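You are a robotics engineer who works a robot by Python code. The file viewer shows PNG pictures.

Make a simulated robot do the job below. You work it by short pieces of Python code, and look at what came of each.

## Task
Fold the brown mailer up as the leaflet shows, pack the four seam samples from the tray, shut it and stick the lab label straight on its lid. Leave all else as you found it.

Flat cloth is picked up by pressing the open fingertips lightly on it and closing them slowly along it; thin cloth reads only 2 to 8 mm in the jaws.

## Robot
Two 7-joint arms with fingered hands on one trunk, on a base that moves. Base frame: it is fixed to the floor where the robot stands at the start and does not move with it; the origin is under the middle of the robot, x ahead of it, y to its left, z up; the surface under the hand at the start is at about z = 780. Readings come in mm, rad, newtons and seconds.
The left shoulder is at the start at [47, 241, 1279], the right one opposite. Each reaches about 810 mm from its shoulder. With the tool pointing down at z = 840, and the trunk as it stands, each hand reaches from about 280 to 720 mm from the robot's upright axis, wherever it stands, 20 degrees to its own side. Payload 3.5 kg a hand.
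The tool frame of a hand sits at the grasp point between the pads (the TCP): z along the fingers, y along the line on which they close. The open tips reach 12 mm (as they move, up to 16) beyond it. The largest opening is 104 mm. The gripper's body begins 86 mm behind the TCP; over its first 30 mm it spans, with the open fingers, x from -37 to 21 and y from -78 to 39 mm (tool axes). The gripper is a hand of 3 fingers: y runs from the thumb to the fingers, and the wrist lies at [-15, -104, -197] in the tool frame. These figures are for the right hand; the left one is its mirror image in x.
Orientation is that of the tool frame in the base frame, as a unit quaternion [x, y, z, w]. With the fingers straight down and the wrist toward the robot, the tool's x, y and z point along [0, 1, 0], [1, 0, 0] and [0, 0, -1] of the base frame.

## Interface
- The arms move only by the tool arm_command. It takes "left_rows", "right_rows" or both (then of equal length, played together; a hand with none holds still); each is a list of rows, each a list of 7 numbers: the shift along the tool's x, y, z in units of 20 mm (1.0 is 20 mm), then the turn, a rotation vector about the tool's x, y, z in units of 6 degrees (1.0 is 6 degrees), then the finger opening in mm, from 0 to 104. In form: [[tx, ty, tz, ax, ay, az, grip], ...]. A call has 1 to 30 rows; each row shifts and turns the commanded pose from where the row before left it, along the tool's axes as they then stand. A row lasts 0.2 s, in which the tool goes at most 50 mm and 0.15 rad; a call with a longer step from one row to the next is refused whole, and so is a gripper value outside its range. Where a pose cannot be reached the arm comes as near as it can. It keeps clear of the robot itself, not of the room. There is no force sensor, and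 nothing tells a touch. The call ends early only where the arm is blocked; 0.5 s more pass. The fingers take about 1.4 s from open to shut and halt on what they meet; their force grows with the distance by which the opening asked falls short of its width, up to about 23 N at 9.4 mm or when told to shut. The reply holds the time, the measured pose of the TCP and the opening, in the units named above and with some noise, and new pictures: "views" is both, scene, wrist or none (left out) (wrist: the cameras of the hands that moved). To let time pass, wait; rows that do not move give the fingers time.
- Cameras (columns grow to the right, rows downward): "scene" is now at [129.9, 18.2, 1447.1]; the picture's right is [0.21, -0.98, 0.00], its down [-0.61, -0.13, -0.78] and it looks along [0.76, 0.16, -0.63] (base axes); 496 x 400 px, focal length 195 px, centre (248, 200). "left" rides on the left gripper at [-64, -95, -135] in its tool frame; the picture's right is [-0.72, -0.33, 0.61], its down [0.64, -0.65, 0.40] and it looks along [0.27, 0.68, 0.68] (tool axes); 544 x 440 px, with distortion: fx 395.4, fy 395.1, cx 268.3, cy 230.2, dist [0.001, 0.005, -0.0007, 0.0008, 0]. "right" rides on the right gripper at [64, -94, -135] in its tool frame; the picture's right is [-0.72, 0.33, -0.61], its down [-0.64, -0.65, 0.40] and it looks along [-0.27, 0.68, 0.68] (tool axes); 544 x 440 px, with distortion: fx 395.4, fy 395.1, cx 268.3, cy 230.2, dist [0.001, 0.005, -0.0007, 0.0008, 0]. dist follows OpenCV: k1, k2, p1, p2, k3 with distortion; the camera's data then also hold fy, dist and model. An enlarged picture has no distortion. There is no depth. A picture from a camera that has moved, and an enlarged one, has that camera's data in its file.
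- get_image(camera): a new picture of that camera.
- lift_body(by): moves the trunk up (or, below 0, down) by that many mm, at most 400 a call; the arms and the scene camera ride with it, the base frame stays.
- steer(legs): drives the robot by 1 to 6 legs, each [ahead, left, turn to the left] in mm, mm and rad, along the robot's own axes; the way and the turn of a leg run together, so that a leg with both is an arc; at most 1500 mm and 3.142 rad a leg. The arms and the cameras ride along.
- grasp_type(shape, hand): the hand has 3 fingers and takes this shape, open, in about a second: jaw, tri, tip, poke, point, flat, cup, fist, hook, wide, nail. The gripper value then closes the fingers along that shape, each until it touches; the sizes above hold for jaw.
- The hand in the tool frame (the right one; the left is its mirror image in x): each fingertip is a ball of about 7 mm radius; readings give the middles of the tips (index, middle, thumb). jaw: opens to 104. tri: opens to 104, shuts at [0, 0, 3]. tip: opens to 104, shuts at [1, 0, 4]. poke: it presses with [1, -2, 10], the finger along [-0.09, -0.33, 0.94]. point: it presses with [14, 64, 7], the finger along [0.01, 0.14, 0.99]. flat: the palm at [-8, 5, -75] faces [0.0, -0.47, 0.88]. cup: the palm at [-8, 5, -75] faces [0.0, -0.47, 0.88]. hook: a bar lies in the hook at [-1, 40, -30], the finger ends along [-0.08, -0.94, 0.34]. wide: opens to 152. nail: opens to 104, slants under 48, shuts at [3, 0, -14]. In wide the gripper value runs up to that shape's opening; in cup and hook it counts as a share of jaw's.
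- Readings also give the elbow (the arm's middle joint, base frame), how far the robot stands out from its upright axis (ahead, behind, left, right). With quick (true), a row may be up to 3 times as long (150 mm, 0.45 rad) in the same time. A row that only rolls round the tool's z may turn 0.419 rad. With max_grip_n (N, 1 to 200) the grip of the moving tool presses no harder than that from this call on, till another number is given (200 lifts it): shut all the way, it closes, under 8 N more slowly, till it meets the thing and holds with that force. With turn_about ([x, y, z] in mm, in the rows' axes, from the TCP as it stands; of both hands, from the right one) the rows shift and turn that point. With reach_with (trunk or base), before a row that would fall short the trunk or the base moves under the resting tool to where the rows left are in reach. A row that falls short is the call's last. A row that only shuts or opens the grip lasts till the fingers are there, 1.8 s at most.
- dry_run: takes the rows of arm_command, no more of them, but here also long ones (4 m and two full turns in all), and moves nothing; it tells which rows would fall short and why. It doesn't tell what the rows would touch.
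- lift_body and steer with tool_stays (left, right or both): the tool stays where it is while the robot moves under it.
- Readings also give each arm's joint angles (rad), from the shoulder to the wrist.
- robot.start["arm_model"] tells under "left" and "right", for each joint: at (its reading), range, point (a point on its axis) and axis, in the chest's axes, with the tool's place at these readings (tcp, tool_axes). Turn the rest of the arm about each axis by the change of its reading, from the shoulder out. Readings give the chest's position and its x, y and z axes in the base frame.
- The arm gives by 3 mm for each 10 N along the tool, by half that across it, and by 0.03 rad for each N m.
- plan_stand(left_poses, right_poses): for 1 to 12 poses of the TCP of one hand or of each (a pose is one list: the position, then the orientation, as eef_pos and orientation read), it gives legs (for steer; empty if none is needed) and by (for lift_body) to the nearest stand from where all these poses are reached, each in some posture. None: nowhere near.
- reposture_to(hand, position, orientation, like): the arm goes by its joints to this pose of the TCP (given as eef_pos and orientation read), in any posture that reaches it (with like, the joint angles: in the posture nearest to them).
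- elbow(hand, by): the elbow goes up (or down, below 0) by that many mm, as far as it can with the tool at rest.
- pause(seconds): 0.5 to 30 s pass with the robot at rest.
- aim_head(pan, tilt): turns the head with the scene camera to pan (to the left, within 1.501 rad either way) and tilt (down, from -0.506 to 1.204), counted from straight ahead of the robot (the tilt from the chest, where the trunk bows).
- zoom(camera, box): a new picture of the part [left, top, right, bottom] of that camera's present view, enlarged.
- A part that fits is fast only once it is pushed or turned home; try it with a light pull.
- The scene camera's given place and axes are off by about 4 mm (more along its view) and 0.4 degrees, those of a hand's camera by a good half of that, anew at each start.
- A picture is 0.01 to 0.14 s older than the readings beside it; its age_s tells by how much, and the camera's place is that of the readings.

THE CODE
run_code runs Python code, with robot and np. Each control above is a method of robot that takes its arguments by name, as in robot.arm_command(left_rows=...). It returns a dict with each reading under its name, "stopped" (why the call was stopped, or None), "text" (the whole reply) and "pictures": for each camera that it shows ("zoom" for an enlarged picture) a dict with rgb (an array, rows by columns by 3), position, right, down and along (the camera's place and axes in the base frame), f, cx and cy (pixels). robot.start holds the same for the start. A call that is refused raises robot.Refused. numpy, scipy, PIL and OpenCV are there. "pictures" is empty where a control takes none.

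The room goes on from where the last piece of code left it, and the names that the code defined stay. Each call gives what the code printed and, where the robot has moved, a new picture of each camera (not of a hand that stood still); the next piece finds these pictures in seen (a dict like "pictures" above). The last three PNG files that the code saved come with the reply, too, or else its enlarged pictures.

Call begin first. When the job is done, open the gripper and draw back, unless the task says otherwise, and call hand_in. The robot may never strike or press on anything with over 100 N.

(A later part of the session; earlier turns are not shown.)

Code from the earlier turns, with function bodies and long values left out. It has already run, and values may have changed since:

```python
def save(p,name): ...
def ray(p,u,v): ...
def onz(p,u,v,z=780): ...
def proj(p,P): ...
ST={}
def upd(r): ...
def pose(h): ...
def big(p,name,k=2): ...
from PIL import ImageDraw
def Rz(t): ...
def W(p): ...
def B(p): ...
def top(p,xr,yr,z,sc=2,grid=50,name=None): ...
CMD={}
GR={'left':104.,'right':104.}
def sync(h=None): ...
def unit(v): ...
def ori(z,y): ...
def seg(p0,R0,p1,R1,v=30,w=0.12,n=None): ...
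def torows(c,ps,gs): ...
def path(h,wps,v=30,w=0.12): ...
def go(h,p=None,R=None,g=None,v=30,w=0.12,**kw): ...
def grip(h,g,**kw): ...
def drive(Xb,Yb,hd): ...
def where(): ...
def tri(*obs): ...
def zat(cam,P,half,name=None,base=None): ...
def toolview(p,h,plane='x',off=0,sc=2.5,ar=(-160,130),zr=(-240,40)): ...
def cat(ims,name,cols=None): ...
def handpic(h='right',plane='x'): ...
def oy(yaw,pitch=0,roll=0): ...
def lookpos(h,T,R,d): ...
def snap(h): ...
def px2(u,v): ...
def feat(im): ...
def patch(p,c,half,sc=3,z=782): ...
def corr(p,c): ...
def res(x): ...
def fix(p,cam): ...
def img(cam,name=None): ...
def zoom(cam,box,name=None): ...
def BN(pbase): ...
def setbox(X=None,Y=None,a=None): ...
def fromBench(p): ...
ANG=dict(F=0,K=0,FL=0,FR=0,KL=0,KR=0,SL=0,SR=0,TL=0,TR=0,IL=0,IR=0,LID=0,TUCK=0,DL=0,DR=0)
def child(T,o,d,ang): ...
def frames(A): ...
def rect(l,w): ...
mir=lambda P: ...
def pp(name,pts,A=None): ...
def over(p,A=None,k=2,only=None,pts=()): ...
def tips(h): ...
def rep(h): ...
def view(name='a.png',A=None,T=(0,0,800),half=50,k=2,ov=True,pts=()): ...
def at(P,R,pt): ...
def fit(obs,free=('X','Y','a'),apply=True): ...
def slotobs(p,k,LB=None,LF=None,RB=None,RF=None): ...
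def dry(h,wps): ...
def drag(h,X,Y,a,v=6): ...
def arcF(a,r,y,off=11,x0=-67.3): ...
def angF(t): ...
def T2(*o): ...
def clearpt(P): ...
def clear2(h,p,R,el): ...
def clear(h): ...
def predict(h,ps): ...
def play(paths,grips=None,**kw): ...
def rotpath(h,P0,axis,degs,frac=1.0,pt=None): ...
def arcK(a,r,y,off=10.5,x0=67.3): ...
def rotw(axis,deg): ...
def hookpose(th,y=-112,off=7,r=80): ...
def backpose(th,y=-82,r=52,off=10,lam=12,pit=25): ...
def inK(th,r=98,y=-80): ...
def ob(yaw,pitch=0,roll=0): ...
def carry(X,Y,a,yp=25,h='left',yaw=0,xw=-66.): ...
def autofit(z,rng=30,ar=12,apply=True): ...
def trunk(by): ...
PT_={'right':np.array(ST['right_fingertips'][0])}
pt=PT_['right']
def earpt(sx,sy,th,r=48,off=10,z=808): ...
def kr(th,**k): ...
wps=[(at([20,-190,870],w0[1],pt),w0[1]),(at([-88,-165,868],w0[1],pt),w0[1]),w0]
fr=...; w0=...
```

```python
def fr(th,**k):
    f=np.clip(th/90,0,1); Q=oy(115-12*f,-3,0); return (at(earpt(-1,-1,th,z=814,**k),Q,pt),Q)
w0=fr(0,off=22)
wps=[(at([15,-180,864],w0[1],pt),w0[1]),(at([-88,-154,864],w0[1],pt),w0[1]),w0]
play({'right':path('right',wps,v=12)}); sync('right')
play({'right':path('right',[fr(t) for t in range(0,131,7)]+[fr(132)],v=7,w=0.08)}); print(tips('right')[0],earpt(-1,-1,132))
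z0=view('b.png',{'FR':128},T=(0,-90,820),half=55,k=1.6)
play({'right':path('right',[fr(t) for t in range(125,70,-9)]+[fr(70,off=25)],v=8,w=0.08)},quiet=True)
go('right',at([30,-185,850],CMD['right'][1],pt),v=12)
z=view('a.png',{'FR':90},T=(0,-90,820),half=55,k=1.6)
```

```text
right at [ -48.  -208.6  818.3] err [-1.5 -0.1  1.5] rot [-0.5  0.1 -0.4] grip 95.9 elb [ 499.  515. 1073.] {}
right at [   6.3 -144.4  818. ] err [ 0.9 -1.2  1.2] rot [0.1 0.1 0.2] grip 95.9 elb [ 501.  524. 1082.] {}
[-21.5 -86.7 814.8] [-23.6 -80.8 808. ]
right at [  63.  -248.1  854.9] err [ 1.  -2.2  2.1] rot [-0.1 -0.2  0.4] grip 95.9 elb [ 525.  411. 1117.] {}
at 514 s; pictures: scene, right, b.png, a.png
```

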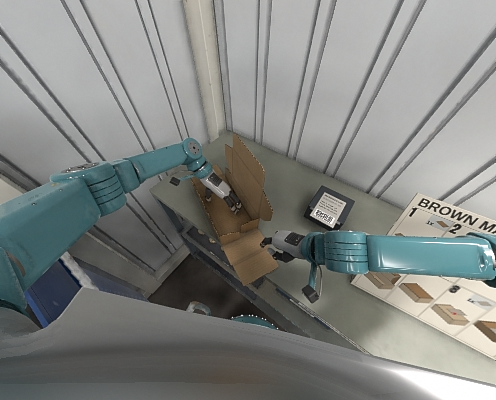

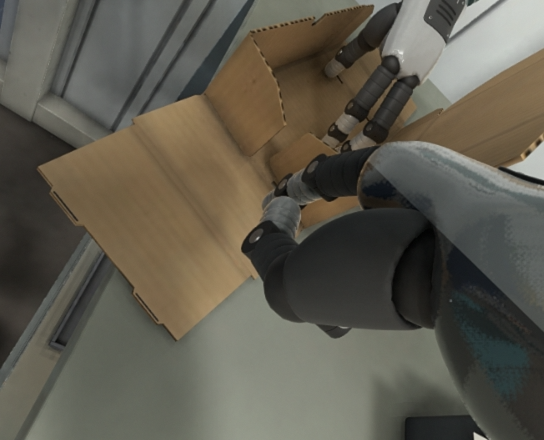

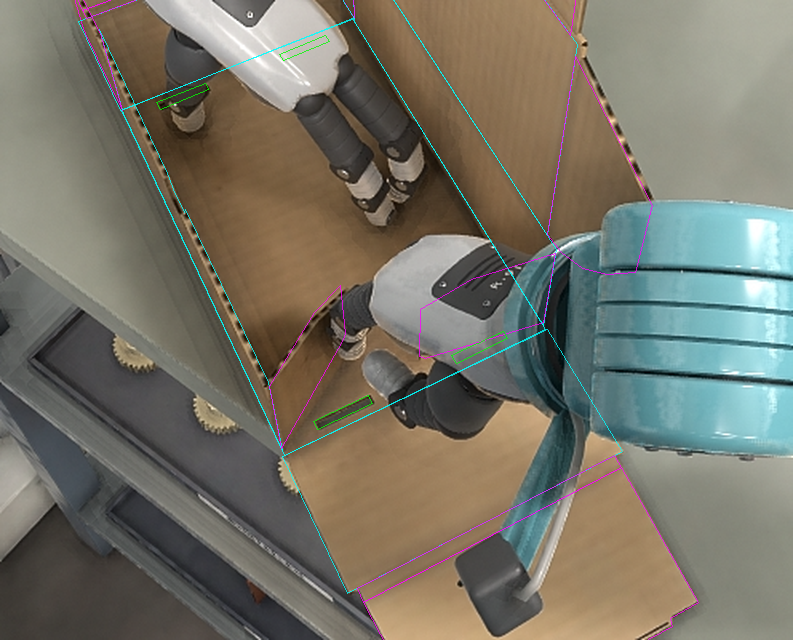

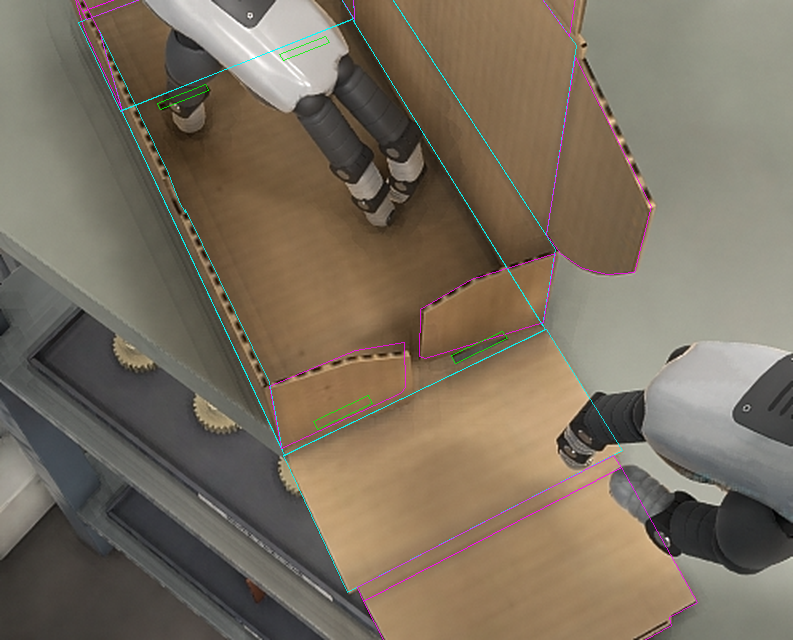

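```python
ANG['FR']=87
Q=oy(88,-3,-5)
def kin(th): return at(earpt(1,-1,th,r=48,off=-7,z=830),Q,pt)
go('right',at([20,-150,868],Q,pt),Q,v=12,quiet=True)
go('right',kin(115)+[0,0,38],v=12,quiet=True); sync('right')
go('right',kin(115),v=8,quiet=True)
play({'right':path('right',[kin(t) for t in (105,98,92,86,81)],v=4)}); print(tips('right')[0])
go('right',kin(105),v=6,quiet=True); go('right',kin(110)+[0,0,40],v=10,quiet=True)
go('right',at([40,-185,868],Q,pt),v=12)
z=view('a.png',{'KR':88},T=(0,-90,820),half=55,k=1.6)
```

```text
right at [  28.7 -174.   834. ] err [-0.5 -0.1 -0.1] rot [-0.2 -0.   0. ] grip 95.9 elb [ 497.  509. 1075.] {}
[  17.3 -112.3  828.5]
right at [  50.8 -253.4  872.3] err [-0.8 -0.6  0.2] rot [-0.4  0.1 -0.1] grip 95.9 elb [ 510.  442. 1085.] {}
at 528 s; pictures: scene, right, a.png
```

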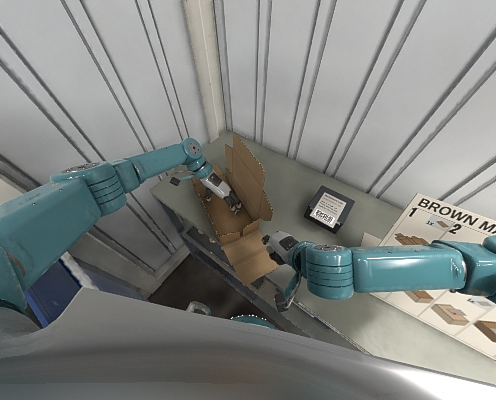

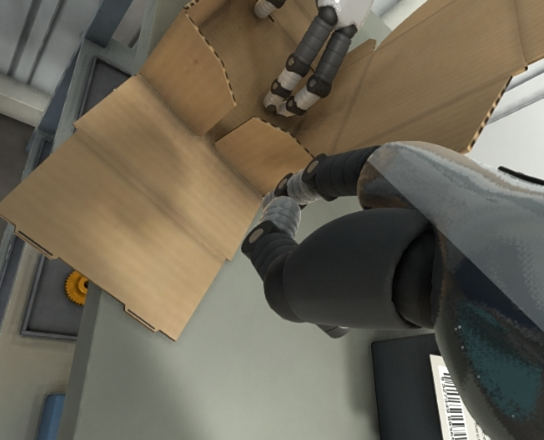

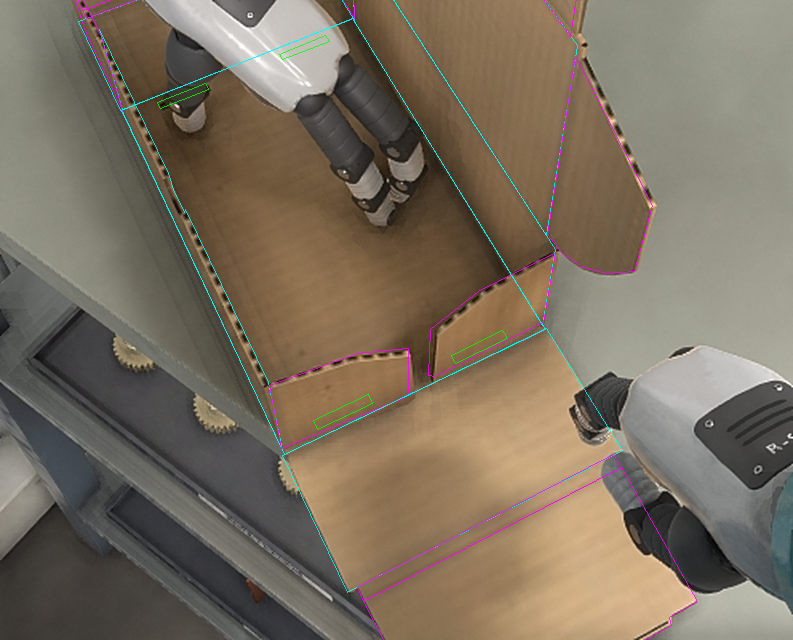

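```python
ANG.update(KR=87)
zl=img('left'); zr=img('right')
a=zat('left',(-64,-30,850),110,base=zl); b=zat('scene',(-64,-50,850),22); c=zat('right',(-64,-80,850),70,base=zr)
def marks(p,k=1.3):
    I=over(p,k=k,only=[]); d=ImageDraw.Draw(I,'RGBA')
    for x,col in ((-67,(0,255,0,200)),(-63.5,(255,0,0,200)),(63.5,(255,0,0,200)),(67,(0,255,0,200))):
        uv=(proj(p,W(np.array([[x,-106,849.5],[x,60,849.5]])))+0.5)*k; d.line([tuple(q) for q in uv],fill=col)
    return I
cat([marks(a),marks(b),marks(c),marks(zat('scene',(64,-80,850),22))],'a.png',2)
```

```text
at 530 s; pictures: a.png
```

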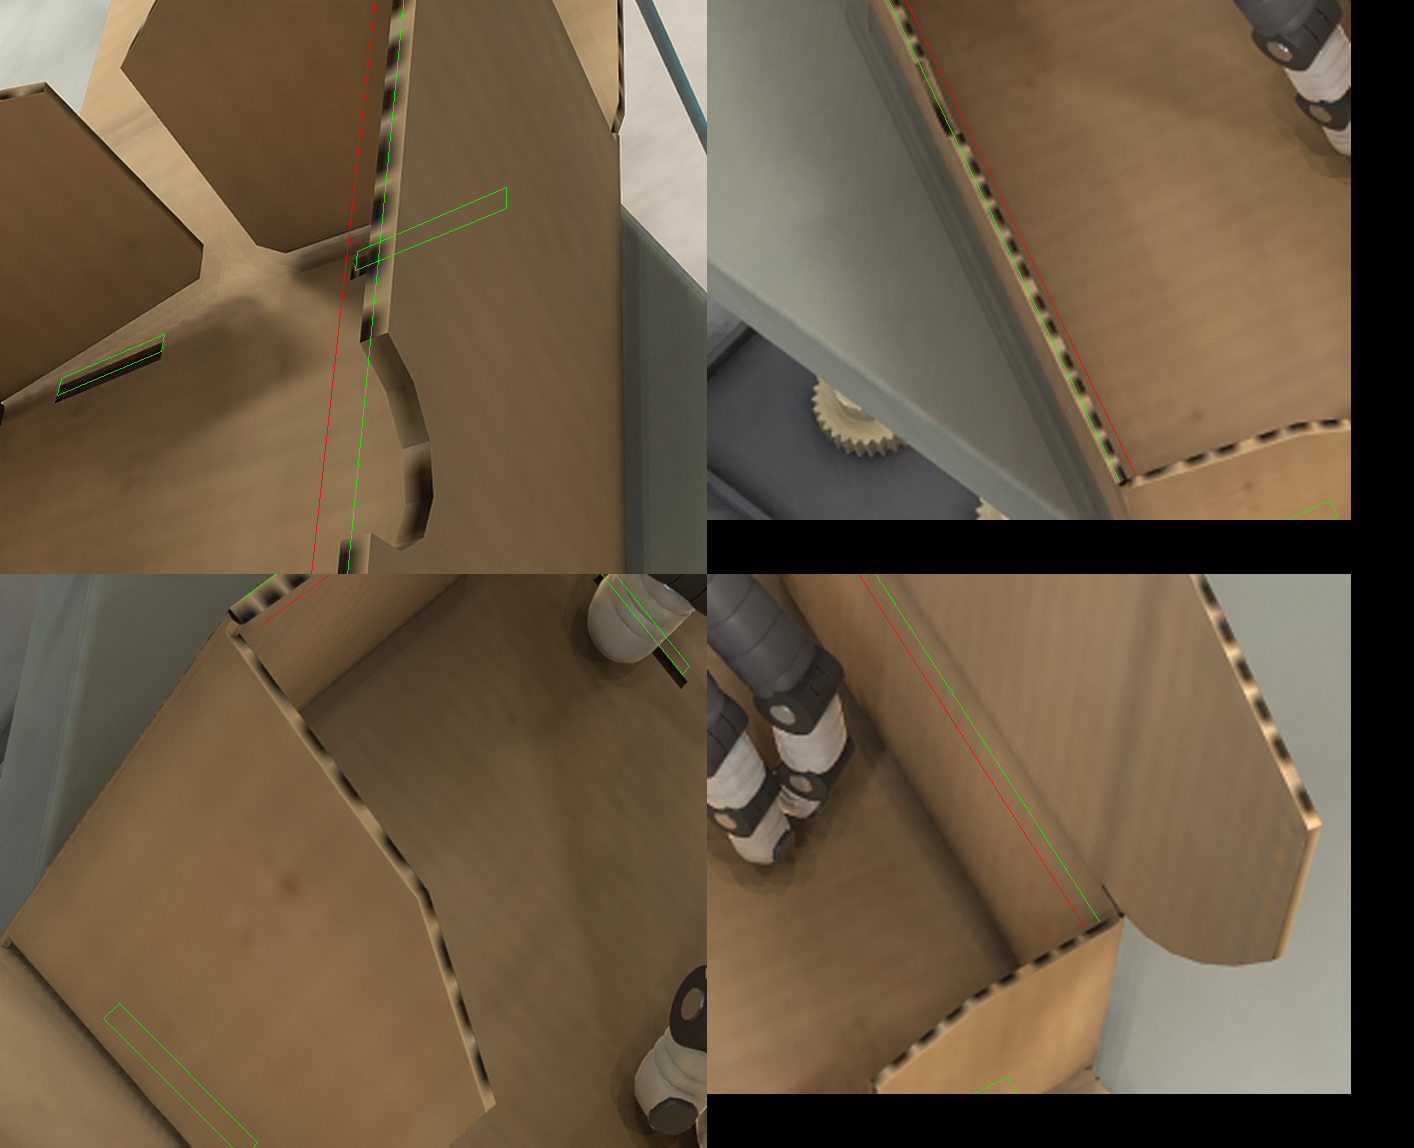

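```python
ANG.update(F=90)
go('right',fromBench([470,690,890]),ob(60,0),v=15)
go('left',B(pose('left')[0])+[0,0,15],v=5,quiet=True); sync('left')
go('left',[-10,35,890],v=12,quiet=True)
go('left',[-74,25,895],oy(0),g=44,v=15,quiet=True); sync('left')
go('left',[-68,25,865],v=10,quiet=True); go('left',[-66,25,834],v=8,quiet=True); grip('left',0)
go('left',[-66,25,838],v=4,quiet=True)
drag('left',470,1030,-5,v=6); drag('left',475,1030,30,v=6)
z=view('a.png',T=(0,0,850),half=90)
```

```text
right at [ 146.  -278.4  892.4] err [1.4 1.  2.4] rot [-0.2 -0.3  0.2] grip 95.9 elb [ 508.  328. 1139.] {}
left at [-66.7  24.3 833.9] err [-0.7 -0.7 -0.1] rot [ 0.  -0.1  0.2] grip 0.3 elb [  76. 1172. 1143.] {}
left at [-65.8  25.2 837. ] err [ 0.2  0.2 -1. ] rot [-0.1 -0.2  0.3] grip 0.0 elb [  53. 1169. 1127.] {}
left at [-64.5  24.3 836.5] err [ 1.5 -0.7 -1.5] rot [ 0.3 -0.2  0.4] grip 0.0 elb [  79. 1136. 1068.] {}
at 551 s; pictures: scene, right, left, a.png
```

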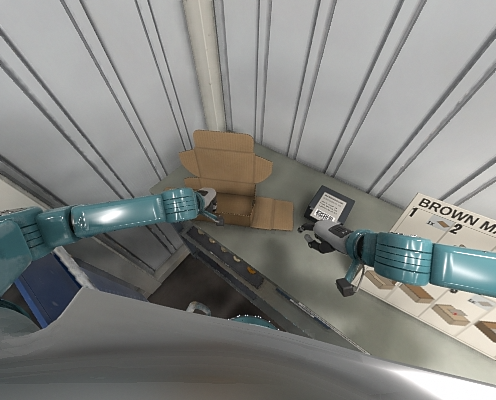

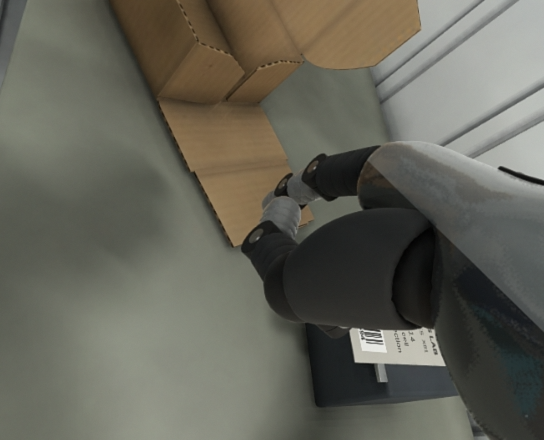

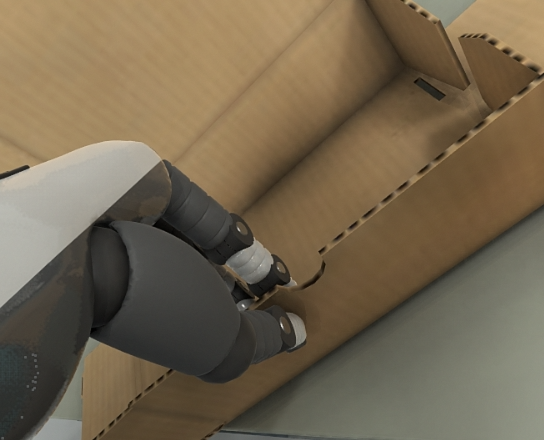

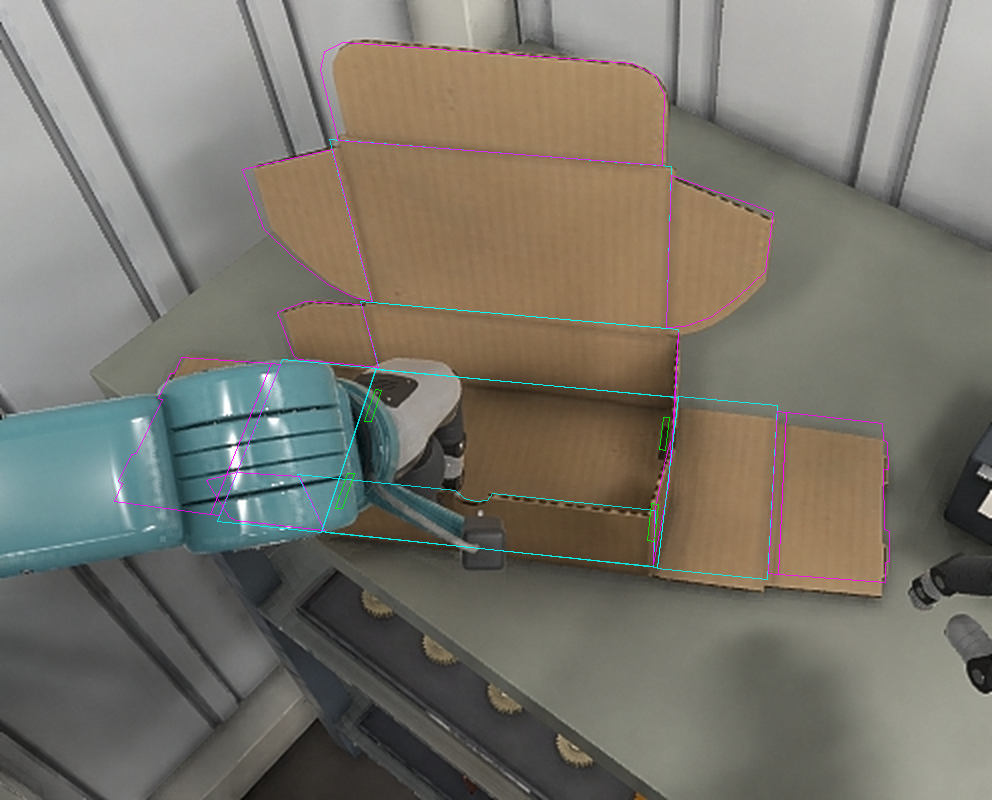

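```python
drag('left',485,1022,52,v=6); drag('left',518,978,63,v=6)
go('left',[-66,25,833.5],v=3,quiet=True); grip('left',40,quiet=True)
go('left',[-70,25,885],v=10,quiet=True)
go('left',[-110,150,900],oy(-60),v=15)
z=view('a.png',T=(0,0,850),half=90)
```

```text
left at [-67.   24.  835.7] err [-1.  -1.  -2.3] rot [0.3 0.1 0.4] grip 0.0 elb [ 131. 1089. 1033.] {}
left at [-65.   26.1 836. ] err [ 1.   1.1 -2. ] rot [0.1 0.3 0.4] grip 0.0 elb [ 192. 1020. 1011.] {}
Traceback (most recent call last):
  File "code93", line 5, in <module>
    go('left',[-110,150,900],oy(-60),v=15)
    ~~^^^^^^^^^^^^^^^^^^^^^^^^^^^^^^^^^^^^
  File "code8", line 50, in go
    return play({h:path(h,[(p,R)],v,w)},{h:g},**kw)
  File "code57", line 33, in play
    if bad: raise RuntimeError('CLEAR %s %s'%(h,bad))
            ^^^^^^^^^^^^^^^^^^^^^^^^^^^^^^^^^^^^^^^^^
RuntimeError: CLEAR left {'cab': 7}
at 560 s; pictures: scene, left
```

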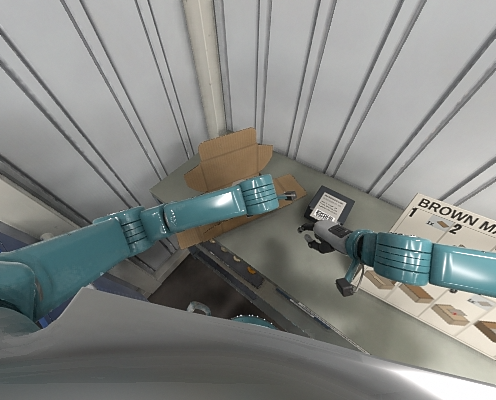

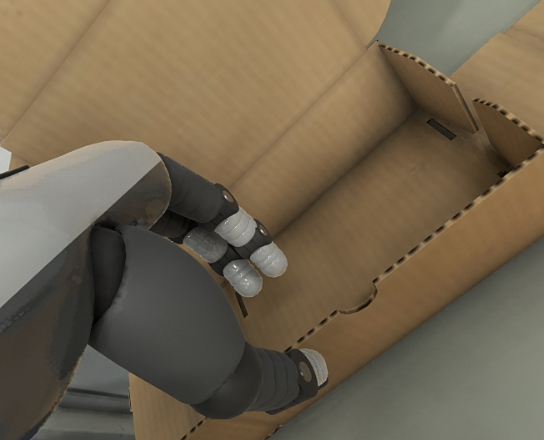

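```python
def elb(h,by): upd(robot.elbow(hand=h,by=by)); rep(h)
elb('left',80)
go('left',[-100,170,900],oy(-70),v=15)
z=view('a.png',T=(0,0,850),half=90)
```

```text
left at [-69.5  23.5 884.1] err [ 0.5 -1.5 -0.9] rot [-0.   0.2  0.4] grip 40.4 elb [ 246. 1070. 1104.] {}
left at [-98.4 168.8 898.4] err [ 1.6 -1.2 -1.6] rot [0.  0.  0.6] grip 40.4 elb [  42. 1188. 1194.] {}
at 564 s; pictures: scene, left, a.png
```

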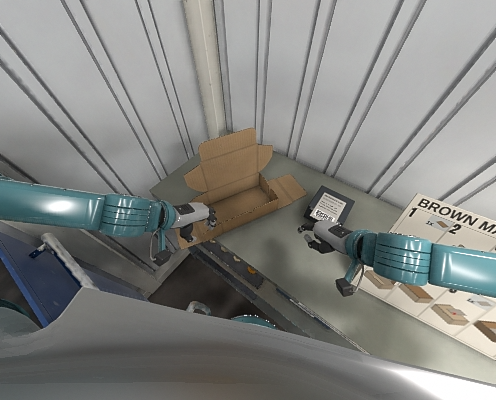

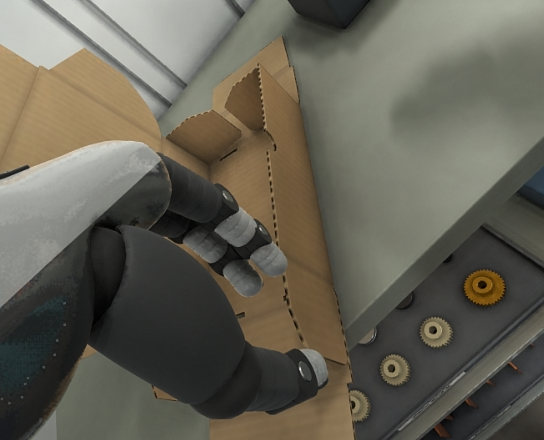

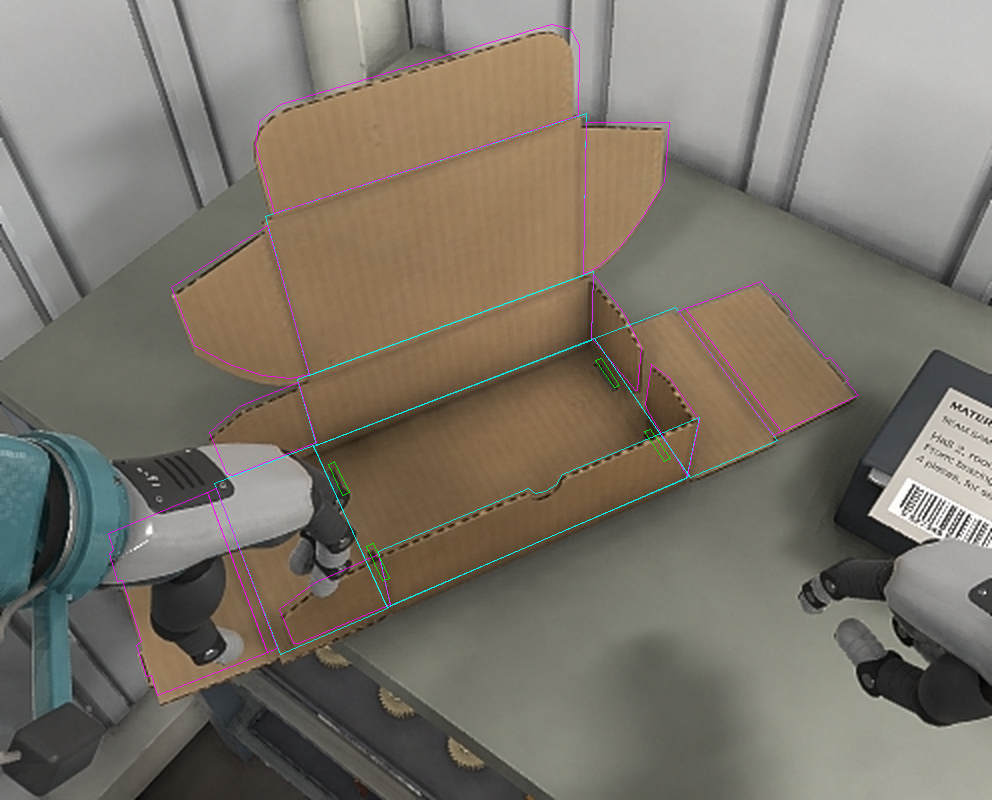

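```python
fit(slotobs(z,2,RB=(606,376),LB=(337,482))+[(z,2,762,285,'IR',(66,61)),(z,2,855,397,'IR',(66,-61)),(z,2,161,698,'IL',(66,61))])
upd(robot.grasp_type(shape='jaw',hand='right')); GR['right']=60.
Rh=oy(10,0,0)
go('right',[-130,-110,930],Rh,g=60,v=15,quiet=True)
go('right',[-5,-10,900],v=15); sync('right')
go('right',[-3,-10,803],v=10,quiet=True); go('right',[-3,-10,790.5],v=3); print(tips('right'))
upd(robot.grasp_type(shape='point',hand='left')); GR['left']=0.; print(ST['left_fingertips']); PT_['left']=np.array(ST['left_fingertips'][0])
z=view('a.png',T=(0,0,850),half=90)
```

```text
{'X': np.float64(516.3), 'Y': np.float64(977.1), 'a': np.float64(63.2)} res [ 1. -1.  1. -2. -1. -2.  3. -0. -4.  2.]
right at [ -4.8  -9.8 900.4] err [0.2 0.2 0.4] rot [-0.1 -0.4  0.1] grip 59.7 elb [ 506.  589. 1155.] {}
right at [ -1.9 -10.1 794.8] err [ 1.1 -0.1  4.3] rot [-0.1  0.1  0. ] grip 59.4 elb [ 468.  608. 1096.] {}
[[ 32.4   2.6 790.6]
 [ 37.1 -15.3 791.3]
 [-39.  -16.9 791.8]]
[[-14.6, 65.7, -0.8], [9.4, -6.5, -54.9], [-18.1, 33.1, -26.1]]
at 576 s; pictures: scene, right, left, a.png
```

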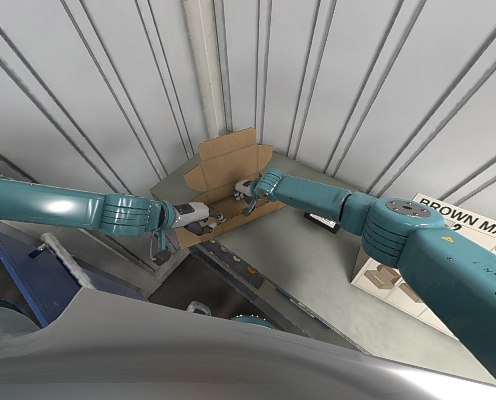

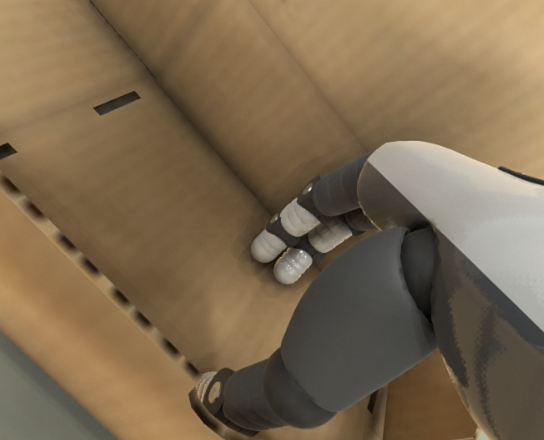

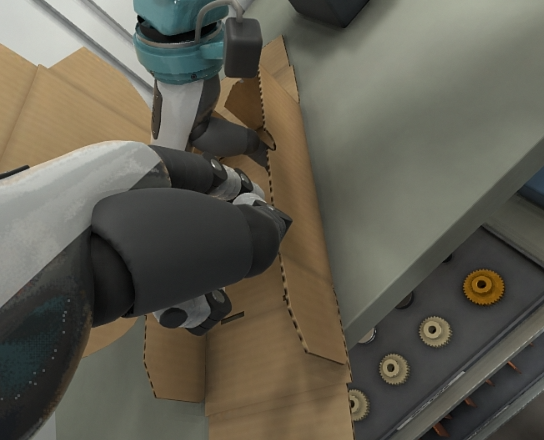

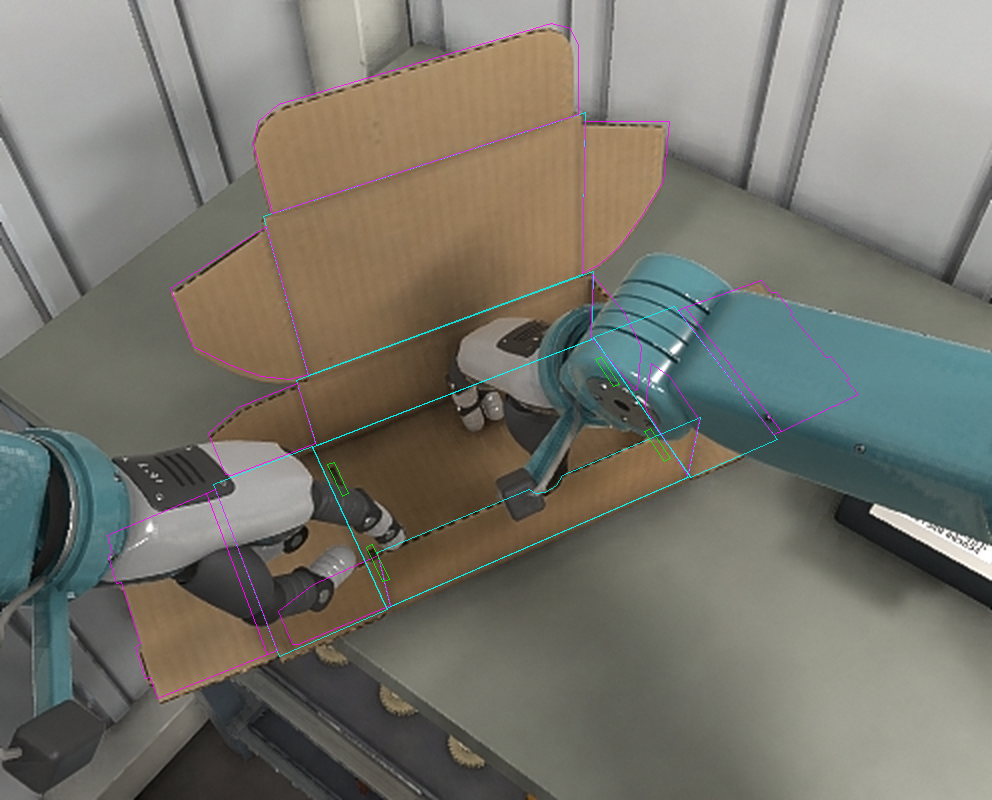

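```python
pl_=PT_['left']
def kl(th,**k):
    f=np.clip(th/90,0,1); Q=oy(-95+10*f,5,10*f); return (at(earpt(1,1,th,**k),Q,pl_),Q)
w0=kl(0,off=26)
wps=[(at([-20,180,880],w0[1],pl_),w0[1]),(at([95,178,865],w0[1],pl_),w0[1]),w0]
dry('left',wps+[kl(60),kl(130)])
play({'left':path('left',wps,v=14)}); sync('left')
play({'left':path('left',[kl(t) for t in range(0,131,7)]+[kl(132)],v=7,w=0.08)}); print(tips('left')[0],earpt(1,1,132))
z0=view('b.png',{'KL':128},T=(20,90,820),half=55,k=1.6)
play({'left':path('left',[kl(t) for t in range(125,70,-9)]+[kl(70,off=25)],v=8,w=0.08)},quiet=True)
z=view('a.png',{'KL':88},T=(20,90,820),half=55,k=1.6)
```

```text
every row is in reach
left at [111.5 217.3 798.4] err [-0.8 -0.1 -3.1] rot [ 0.3 -0.4  0.5] grip 0.0 elb [  71. 1178. 1156.] {'wall': 42}
left at [ 34.2 145.5 804.3] err [ 0.8 -1.8  0.2] rot [-0.2 -0.1 -0.1] grip 96.3 elb [ 140. 1179. 1222.] {}
[ 24.8  82.6 807.7] [ 23.6  80.8 808. ]
at 589 s; pictures: scene, right, left, b.png, a.png
```

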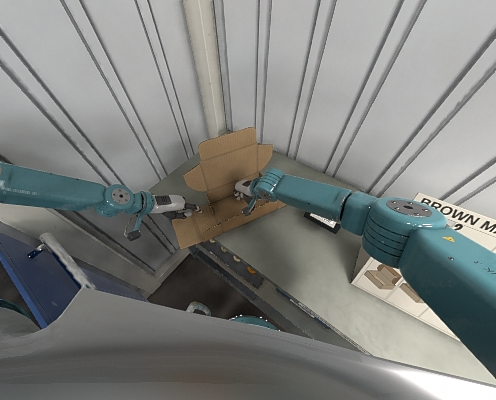

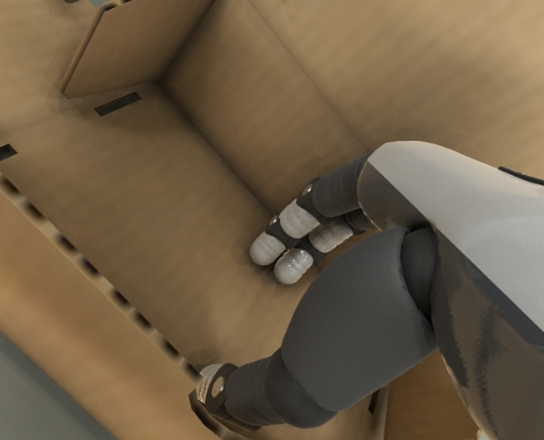

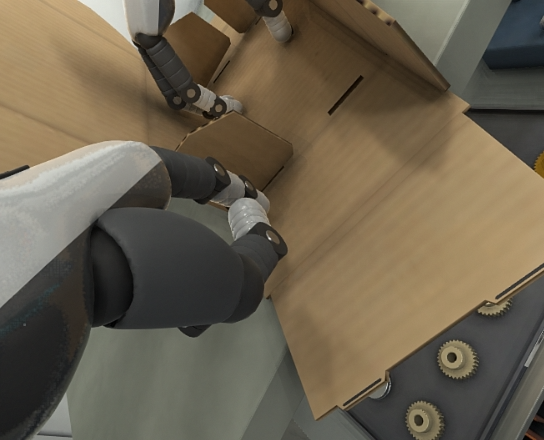

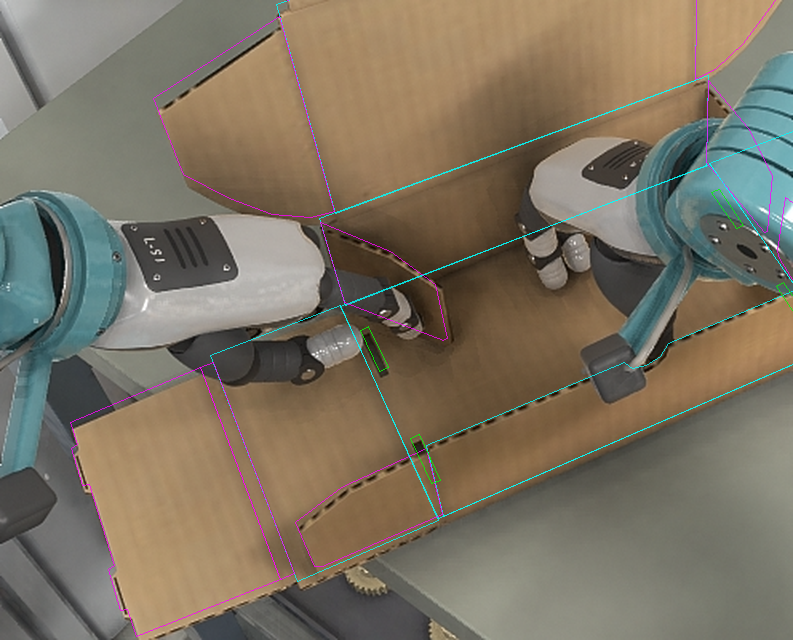

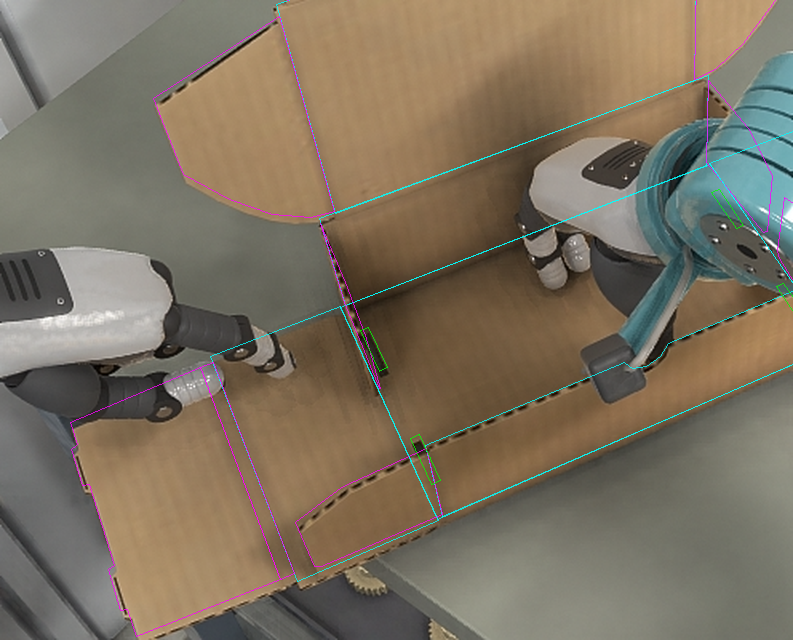

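```python
ANG['KL']=87; autofit(z,rng=6,ar=2)
def fl(th,**k):
    Q=oy(-95,0,0); return (at(earpt(-1,1,th,z=812,**k),Q,pl_),Q)
w0=fl(0,off=22)
wps=[(at([15,175,864],w0[1],pl_),w0[1]),(at([-88,156,864],w0[1],pl_),w0[1]),w0]
play({'left':path('left',wps,v=12)}); sync('left')
play({'left':path('left',[fl(t) for t in range(0,131,7)]+[fl(133)],v=7,w=0.08)}); print(tips('left')[0],earpt(-1,1,133))
play({'left':path('left',[fl(t) for t in range(125,70,-9)]+[fl(70,off=25)],v=8,w=0.08)},quiet=True)
go('left',at([0,200,850],CMD['left'][1],pl_),v=12)
z=view('a.png',{'FL':88},T=(0,90,820),half=55,k=1.6)
```

```text
autofit d -0.5 0.0 1.6 [0.35, -0.03, 0.12, -0.04] {'X': 516.1, 'Y': 976.6, 'a': 64.8}
left at [-66.6 217.1 812.1] err [ 1.1 -0.5  0.9] rot [-0.   0.1  0.1] grip 0.2 elb [  26. 1184. 1191.] {}
left at [ -3.  142.7 810.6] err [ 0.8 -1.6 -0.6] rot [-0.2  0.2  0.1] grip 95.6 elb [ 101. 1182. 1187.] {}
[-22.2  83.  811.3] [-24.1  80.1 808. ]
left at [ 20.  261.7 850. ] err [-0.3 -2.5  0.8] rot [-0.2  0.2  0.1] grip 0.0 elb [ -21. 1180. 1215.] {}
at 602 s; pictures: scene, left, a.png
```

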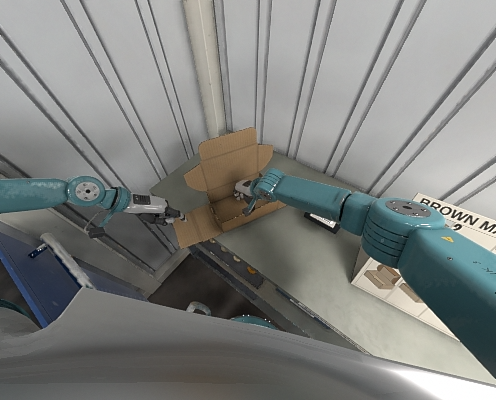

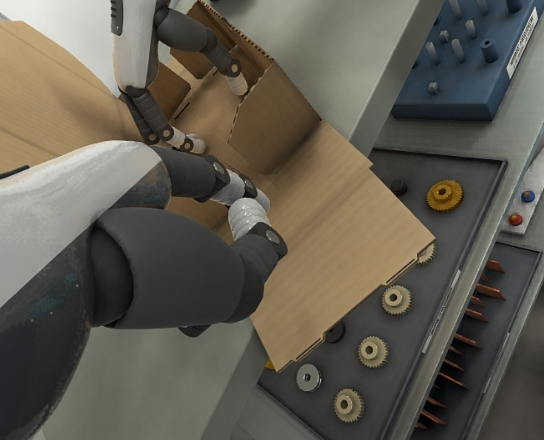

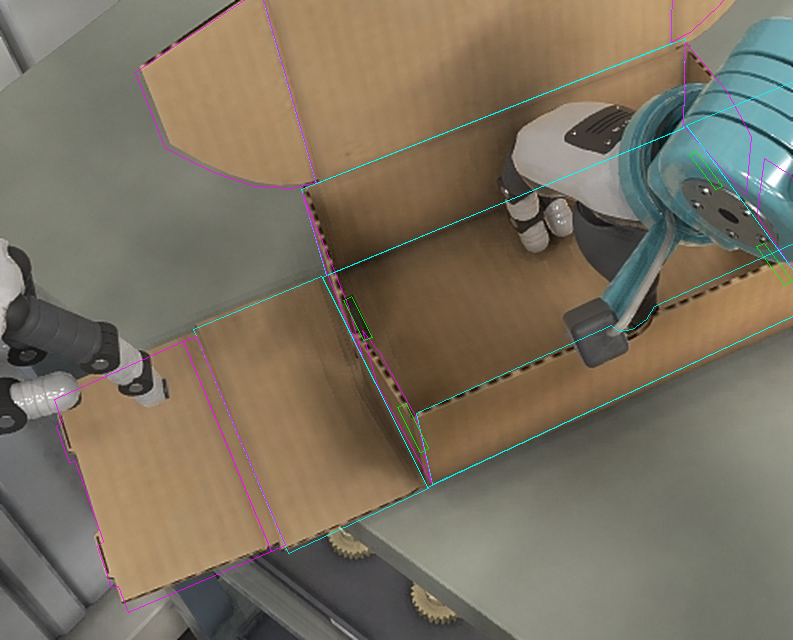

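```python
ANG['FL']=87
fit([(z,1.6,124,600,'IL',(66,61)),(z,1.6,283,545,'SL',(69,68)),(z,1.6,197,329,'SL',(69,-68)),(z,1.6,430,484,'base',(-67.3,108.5)),(z,1.6,688,44,'LID',(0,-100))]+slotobs(z,1.6,LB=(359,319)))
go('right',[-3,-10,803],v=4,quiet=True)
go('right',[-3,-45,803],oy(8,0),v=10,quiet=True); go('right',[-3,-45,790.5],v=3)
upd(robot.grasp_type(shape='nail',hand='left')); grip('left',46,quiet=True); TL=np.array(ST['left_fingertips'][2]); print(TL)
Rn=oy(-112,22)
go('left',at([5,272,830],Rn,TL),Rn,v=12); sync('left')
w=path('left',[at([5,272,770],Rn,TL),at([0,240,769],Rn,TL)],v=8); print(predict('left',w))
```

```text
{'X': np.float64(516.7), 'Y': np.float64(974.3), 'a': np.float64(63.2)} res [ 1.  3.  3.  3.  1. -7. -4.  1. -3.  2.  2. -4.]
right at [ -1.3 -46.8 794.1] err [ 1.7 -1.8  3.6] rot [-0.3  0.4 -0. ] grip 59.2 elb [ 477.  594. 1095.] {}
[ -0.3 -31.1 -14.9]
left at [ -8.5 239.7 827.6] err [-0.9 -0.3 -0.2] rot [-0.3  0.4 -0.5] grip 45.5 elb [   0. 1177. 1163.] {'cab': 49}
{'cab': np.float64(22.328213769834434), 'leaf': np.float64(514.2756623304283), 'wall': np.float64(82.25881890743108), 'disp': np.float64(384.06272807894845), 'bench': np.float64(62.606236900840315)}
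at 611 s; pictures: scene, right, left
```

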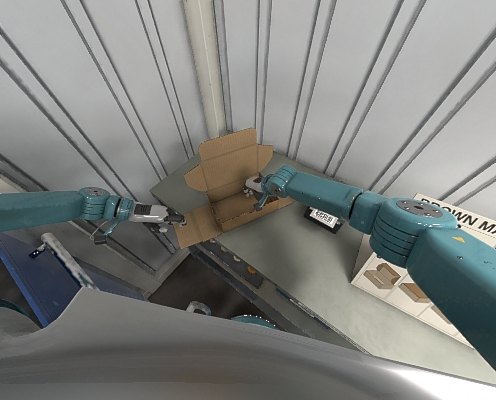

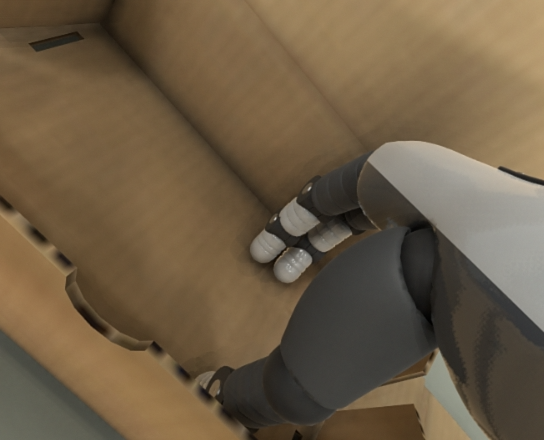

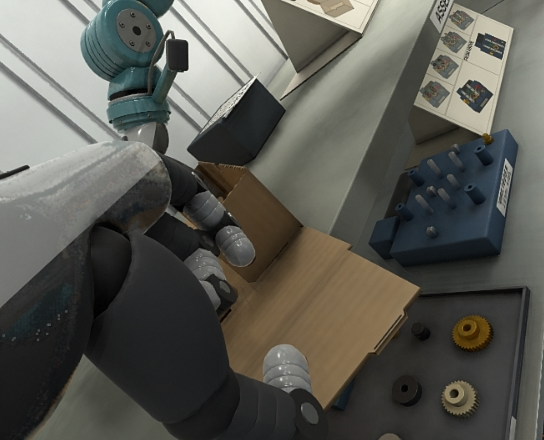

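```python
Rn=oy(-112,25)
go('left',at([5,270,770.5],Rn,TL),Rn,v=8); sync('left'); print(tips('left'))
go('left',at([0,239,770],Rn,TL),v=5); print(tips('left'))
def sidept(s,psi,r,off=8,x=0):
    a=np.radians(psi); return np.array([x,s*(108.5+r*np.cos(a)+off*np.sin(a)),781+r*np.sin(a)-off*np.cos(a)])
def lsp(psi):
    f=np.clip(psi/60,0,1); Q=oy(-112+22*f,25+8*f); return (at(sidept(1,psi,130-9*f),Q,TL),Q)
play({'left':path('left',[lsp(p) for p in range(0,57,4)],v=9,w=0.08)})
z=view('a.png',{'SL':50,'TL':8,'IL':8},T=(0,100,830),half=70,k=1.6)
```

```text
left at [ -7.6 238.5 769.5] err [ 0.1  0.6 -0.6] rot [ 0.4 -0.3  0.2] grip 45.5 elb [  11. 1159. 1107.] {'cab': 8}
[[-16.9 219.2 795.3]
 [  9.8 256.7 809.9]
 [  5.2 270.5 770.1]]
left at [-12.2 206.8 770.1] err [ 0.4 -0.1  0.5] rot [0.1 0.  0. ] grip 45.5 elb [  13. 1144. 1084.] {'cab': 12}
[[-21.6 187.5 795.8]
 [  5.1 225.  810.5]
 [  0.6 238.9 770.8]]
left at [ -1.  148.5 882.7] err [-0.4 -0.4  1.2] rot [-0.   0.   0.2] grip 45.6 elb [ -37. 1145. 1103.] {'cab': 21}
at 620 s; pictures: scene, left, a.png
```

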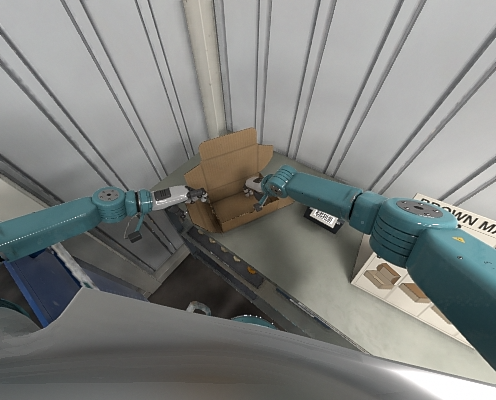

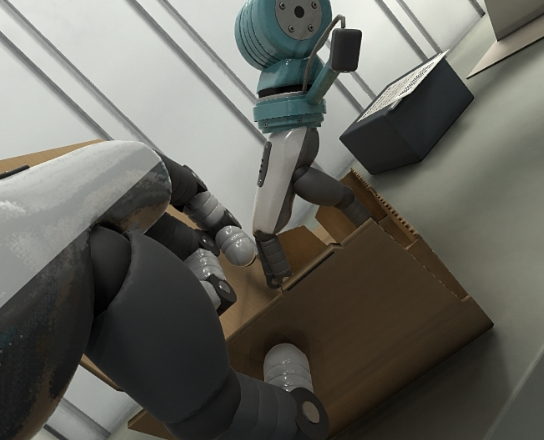

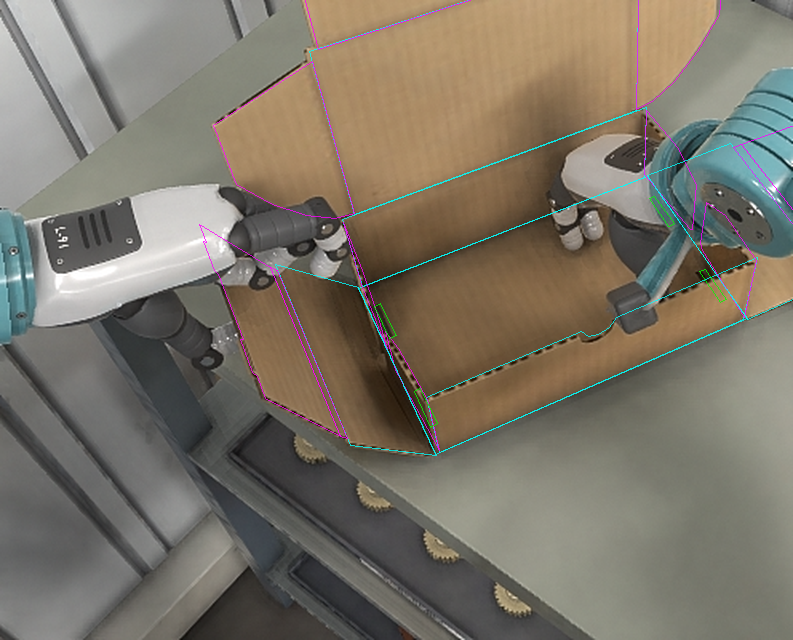

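```python
def rollpt(s,phi,r=52,off=9,x=0):
    a=np.radians(phi); H=np.array([108.5-6.5*np.sin(a/2),781+69+6.5*np.cos(a/2)])
    q=H+r*np.array([-np.sin(a),np.cos(a)])+off*np.array([np.cos(a),np.sin(a)]); return np.array([x,s*q[0],q[1]])
print(sidept(1,100,121),rollpt(1,26,r=48))
play({'left':path('left',[lsp(p) for p in range(60,101,4)],v=9,w=0.08)})
z=view('b.png',{'SL':88,'TL':13,'IL':13},T=(0,100,850),half=60,k=1.6)
Q=CMD['left'][1]
play({'left':path('left',[(at(rollpt(1,p,r=48),Q,TL),Q) for p in (32,40,48,56)],v=6,w=0.08)})
z=view('a.png',{'SL':90,'TL':28,'IL':28},T=(0,100,850),half=60,k=1.6)
```

```text
[  0.   95.4 901.6] [  0.   94.1 903.4]
left at [  0.5  63.1 907. ] err [0.2 2.  1. ] rot [-0.1 -0.2  0.1] grip 45.4 elb [  33. 1156. 1104.] {}
left at [  1.   36.8 896.9] err [0.7 0.3 2.4] rot [-0.2 -0.2  0.2] grip 45.8 elb [  60. 1155. 1096.] {}
at 625 s; pictures: scene, left, b.png, a.png
```

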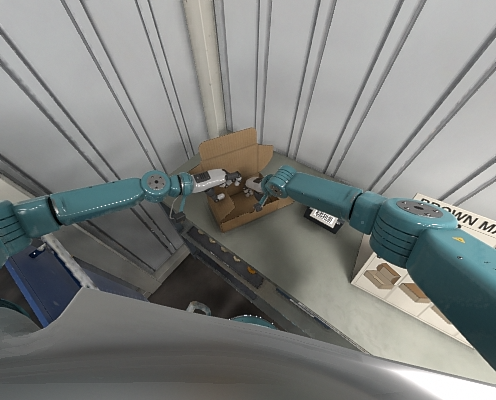

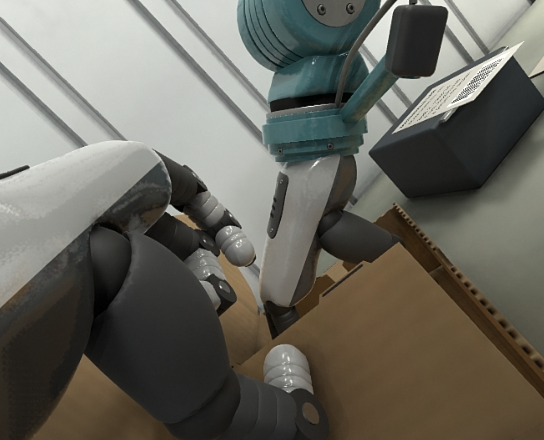

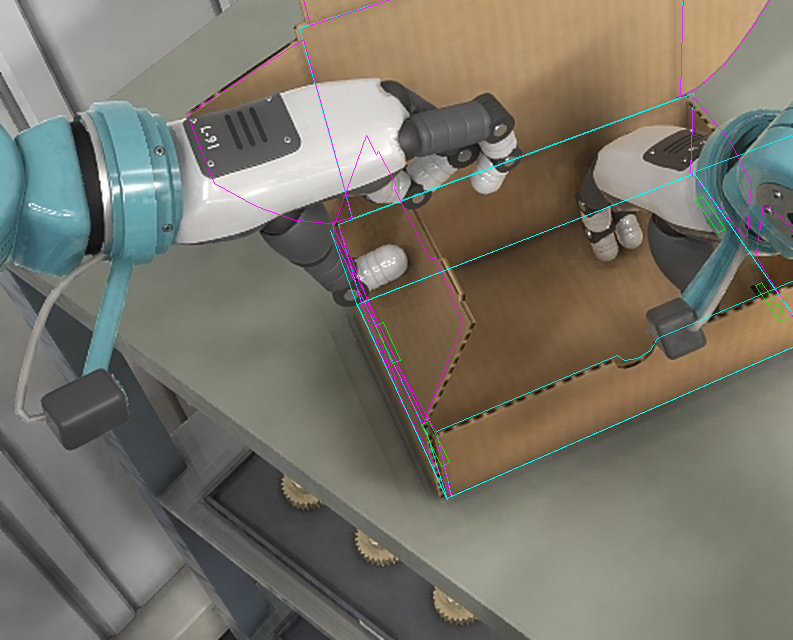

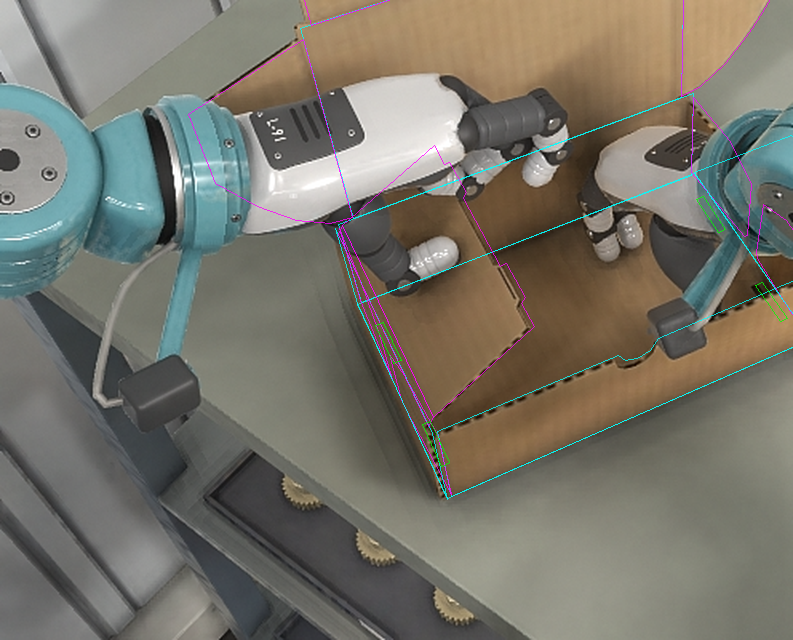

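```python
play({'left':path('left',[(at(rollpt(1,p,r=48),Q,TL),Q) for p in (44,32)]+[lsp(p) for p in range(100,59,-6)],v=10,w=0.08)},quiet=True)
go('left',B(CMD['left'][0])+[0,6,42],v=10,quiet=True)
go('left',[0,195,935],oy(-90,25),v=12)
upd(robot.grasp_type(shape='jaw',hand='left')); grip('left',70); print(ST['left_fingertips'])
z=view('a.png',{'SL':58,'TL':10,'IL':10},T=(0,100,850),half=60,k=1.6)
```

```text
left at [ -0.2 194.1 933.7] err [-0.2 -0.9 -1.3] rot [-0.3 -0.1  0.1] grip 45.8 elb [ -59. 1170. 1191.] {}
left at [ -0.7 194.1 934. ] err [-0.7 -0.9 -1. ] rot [-0.3 -0.2  0.1] grip 68.4 elb [ -59. 1170. 1191.] {}
[[-5.9, 40.2, 4.7], [11.4, 42.2, 4.6], [0.0, -42.4, 4.1]]
at 634 s; pictures: scene, left, a.png
```

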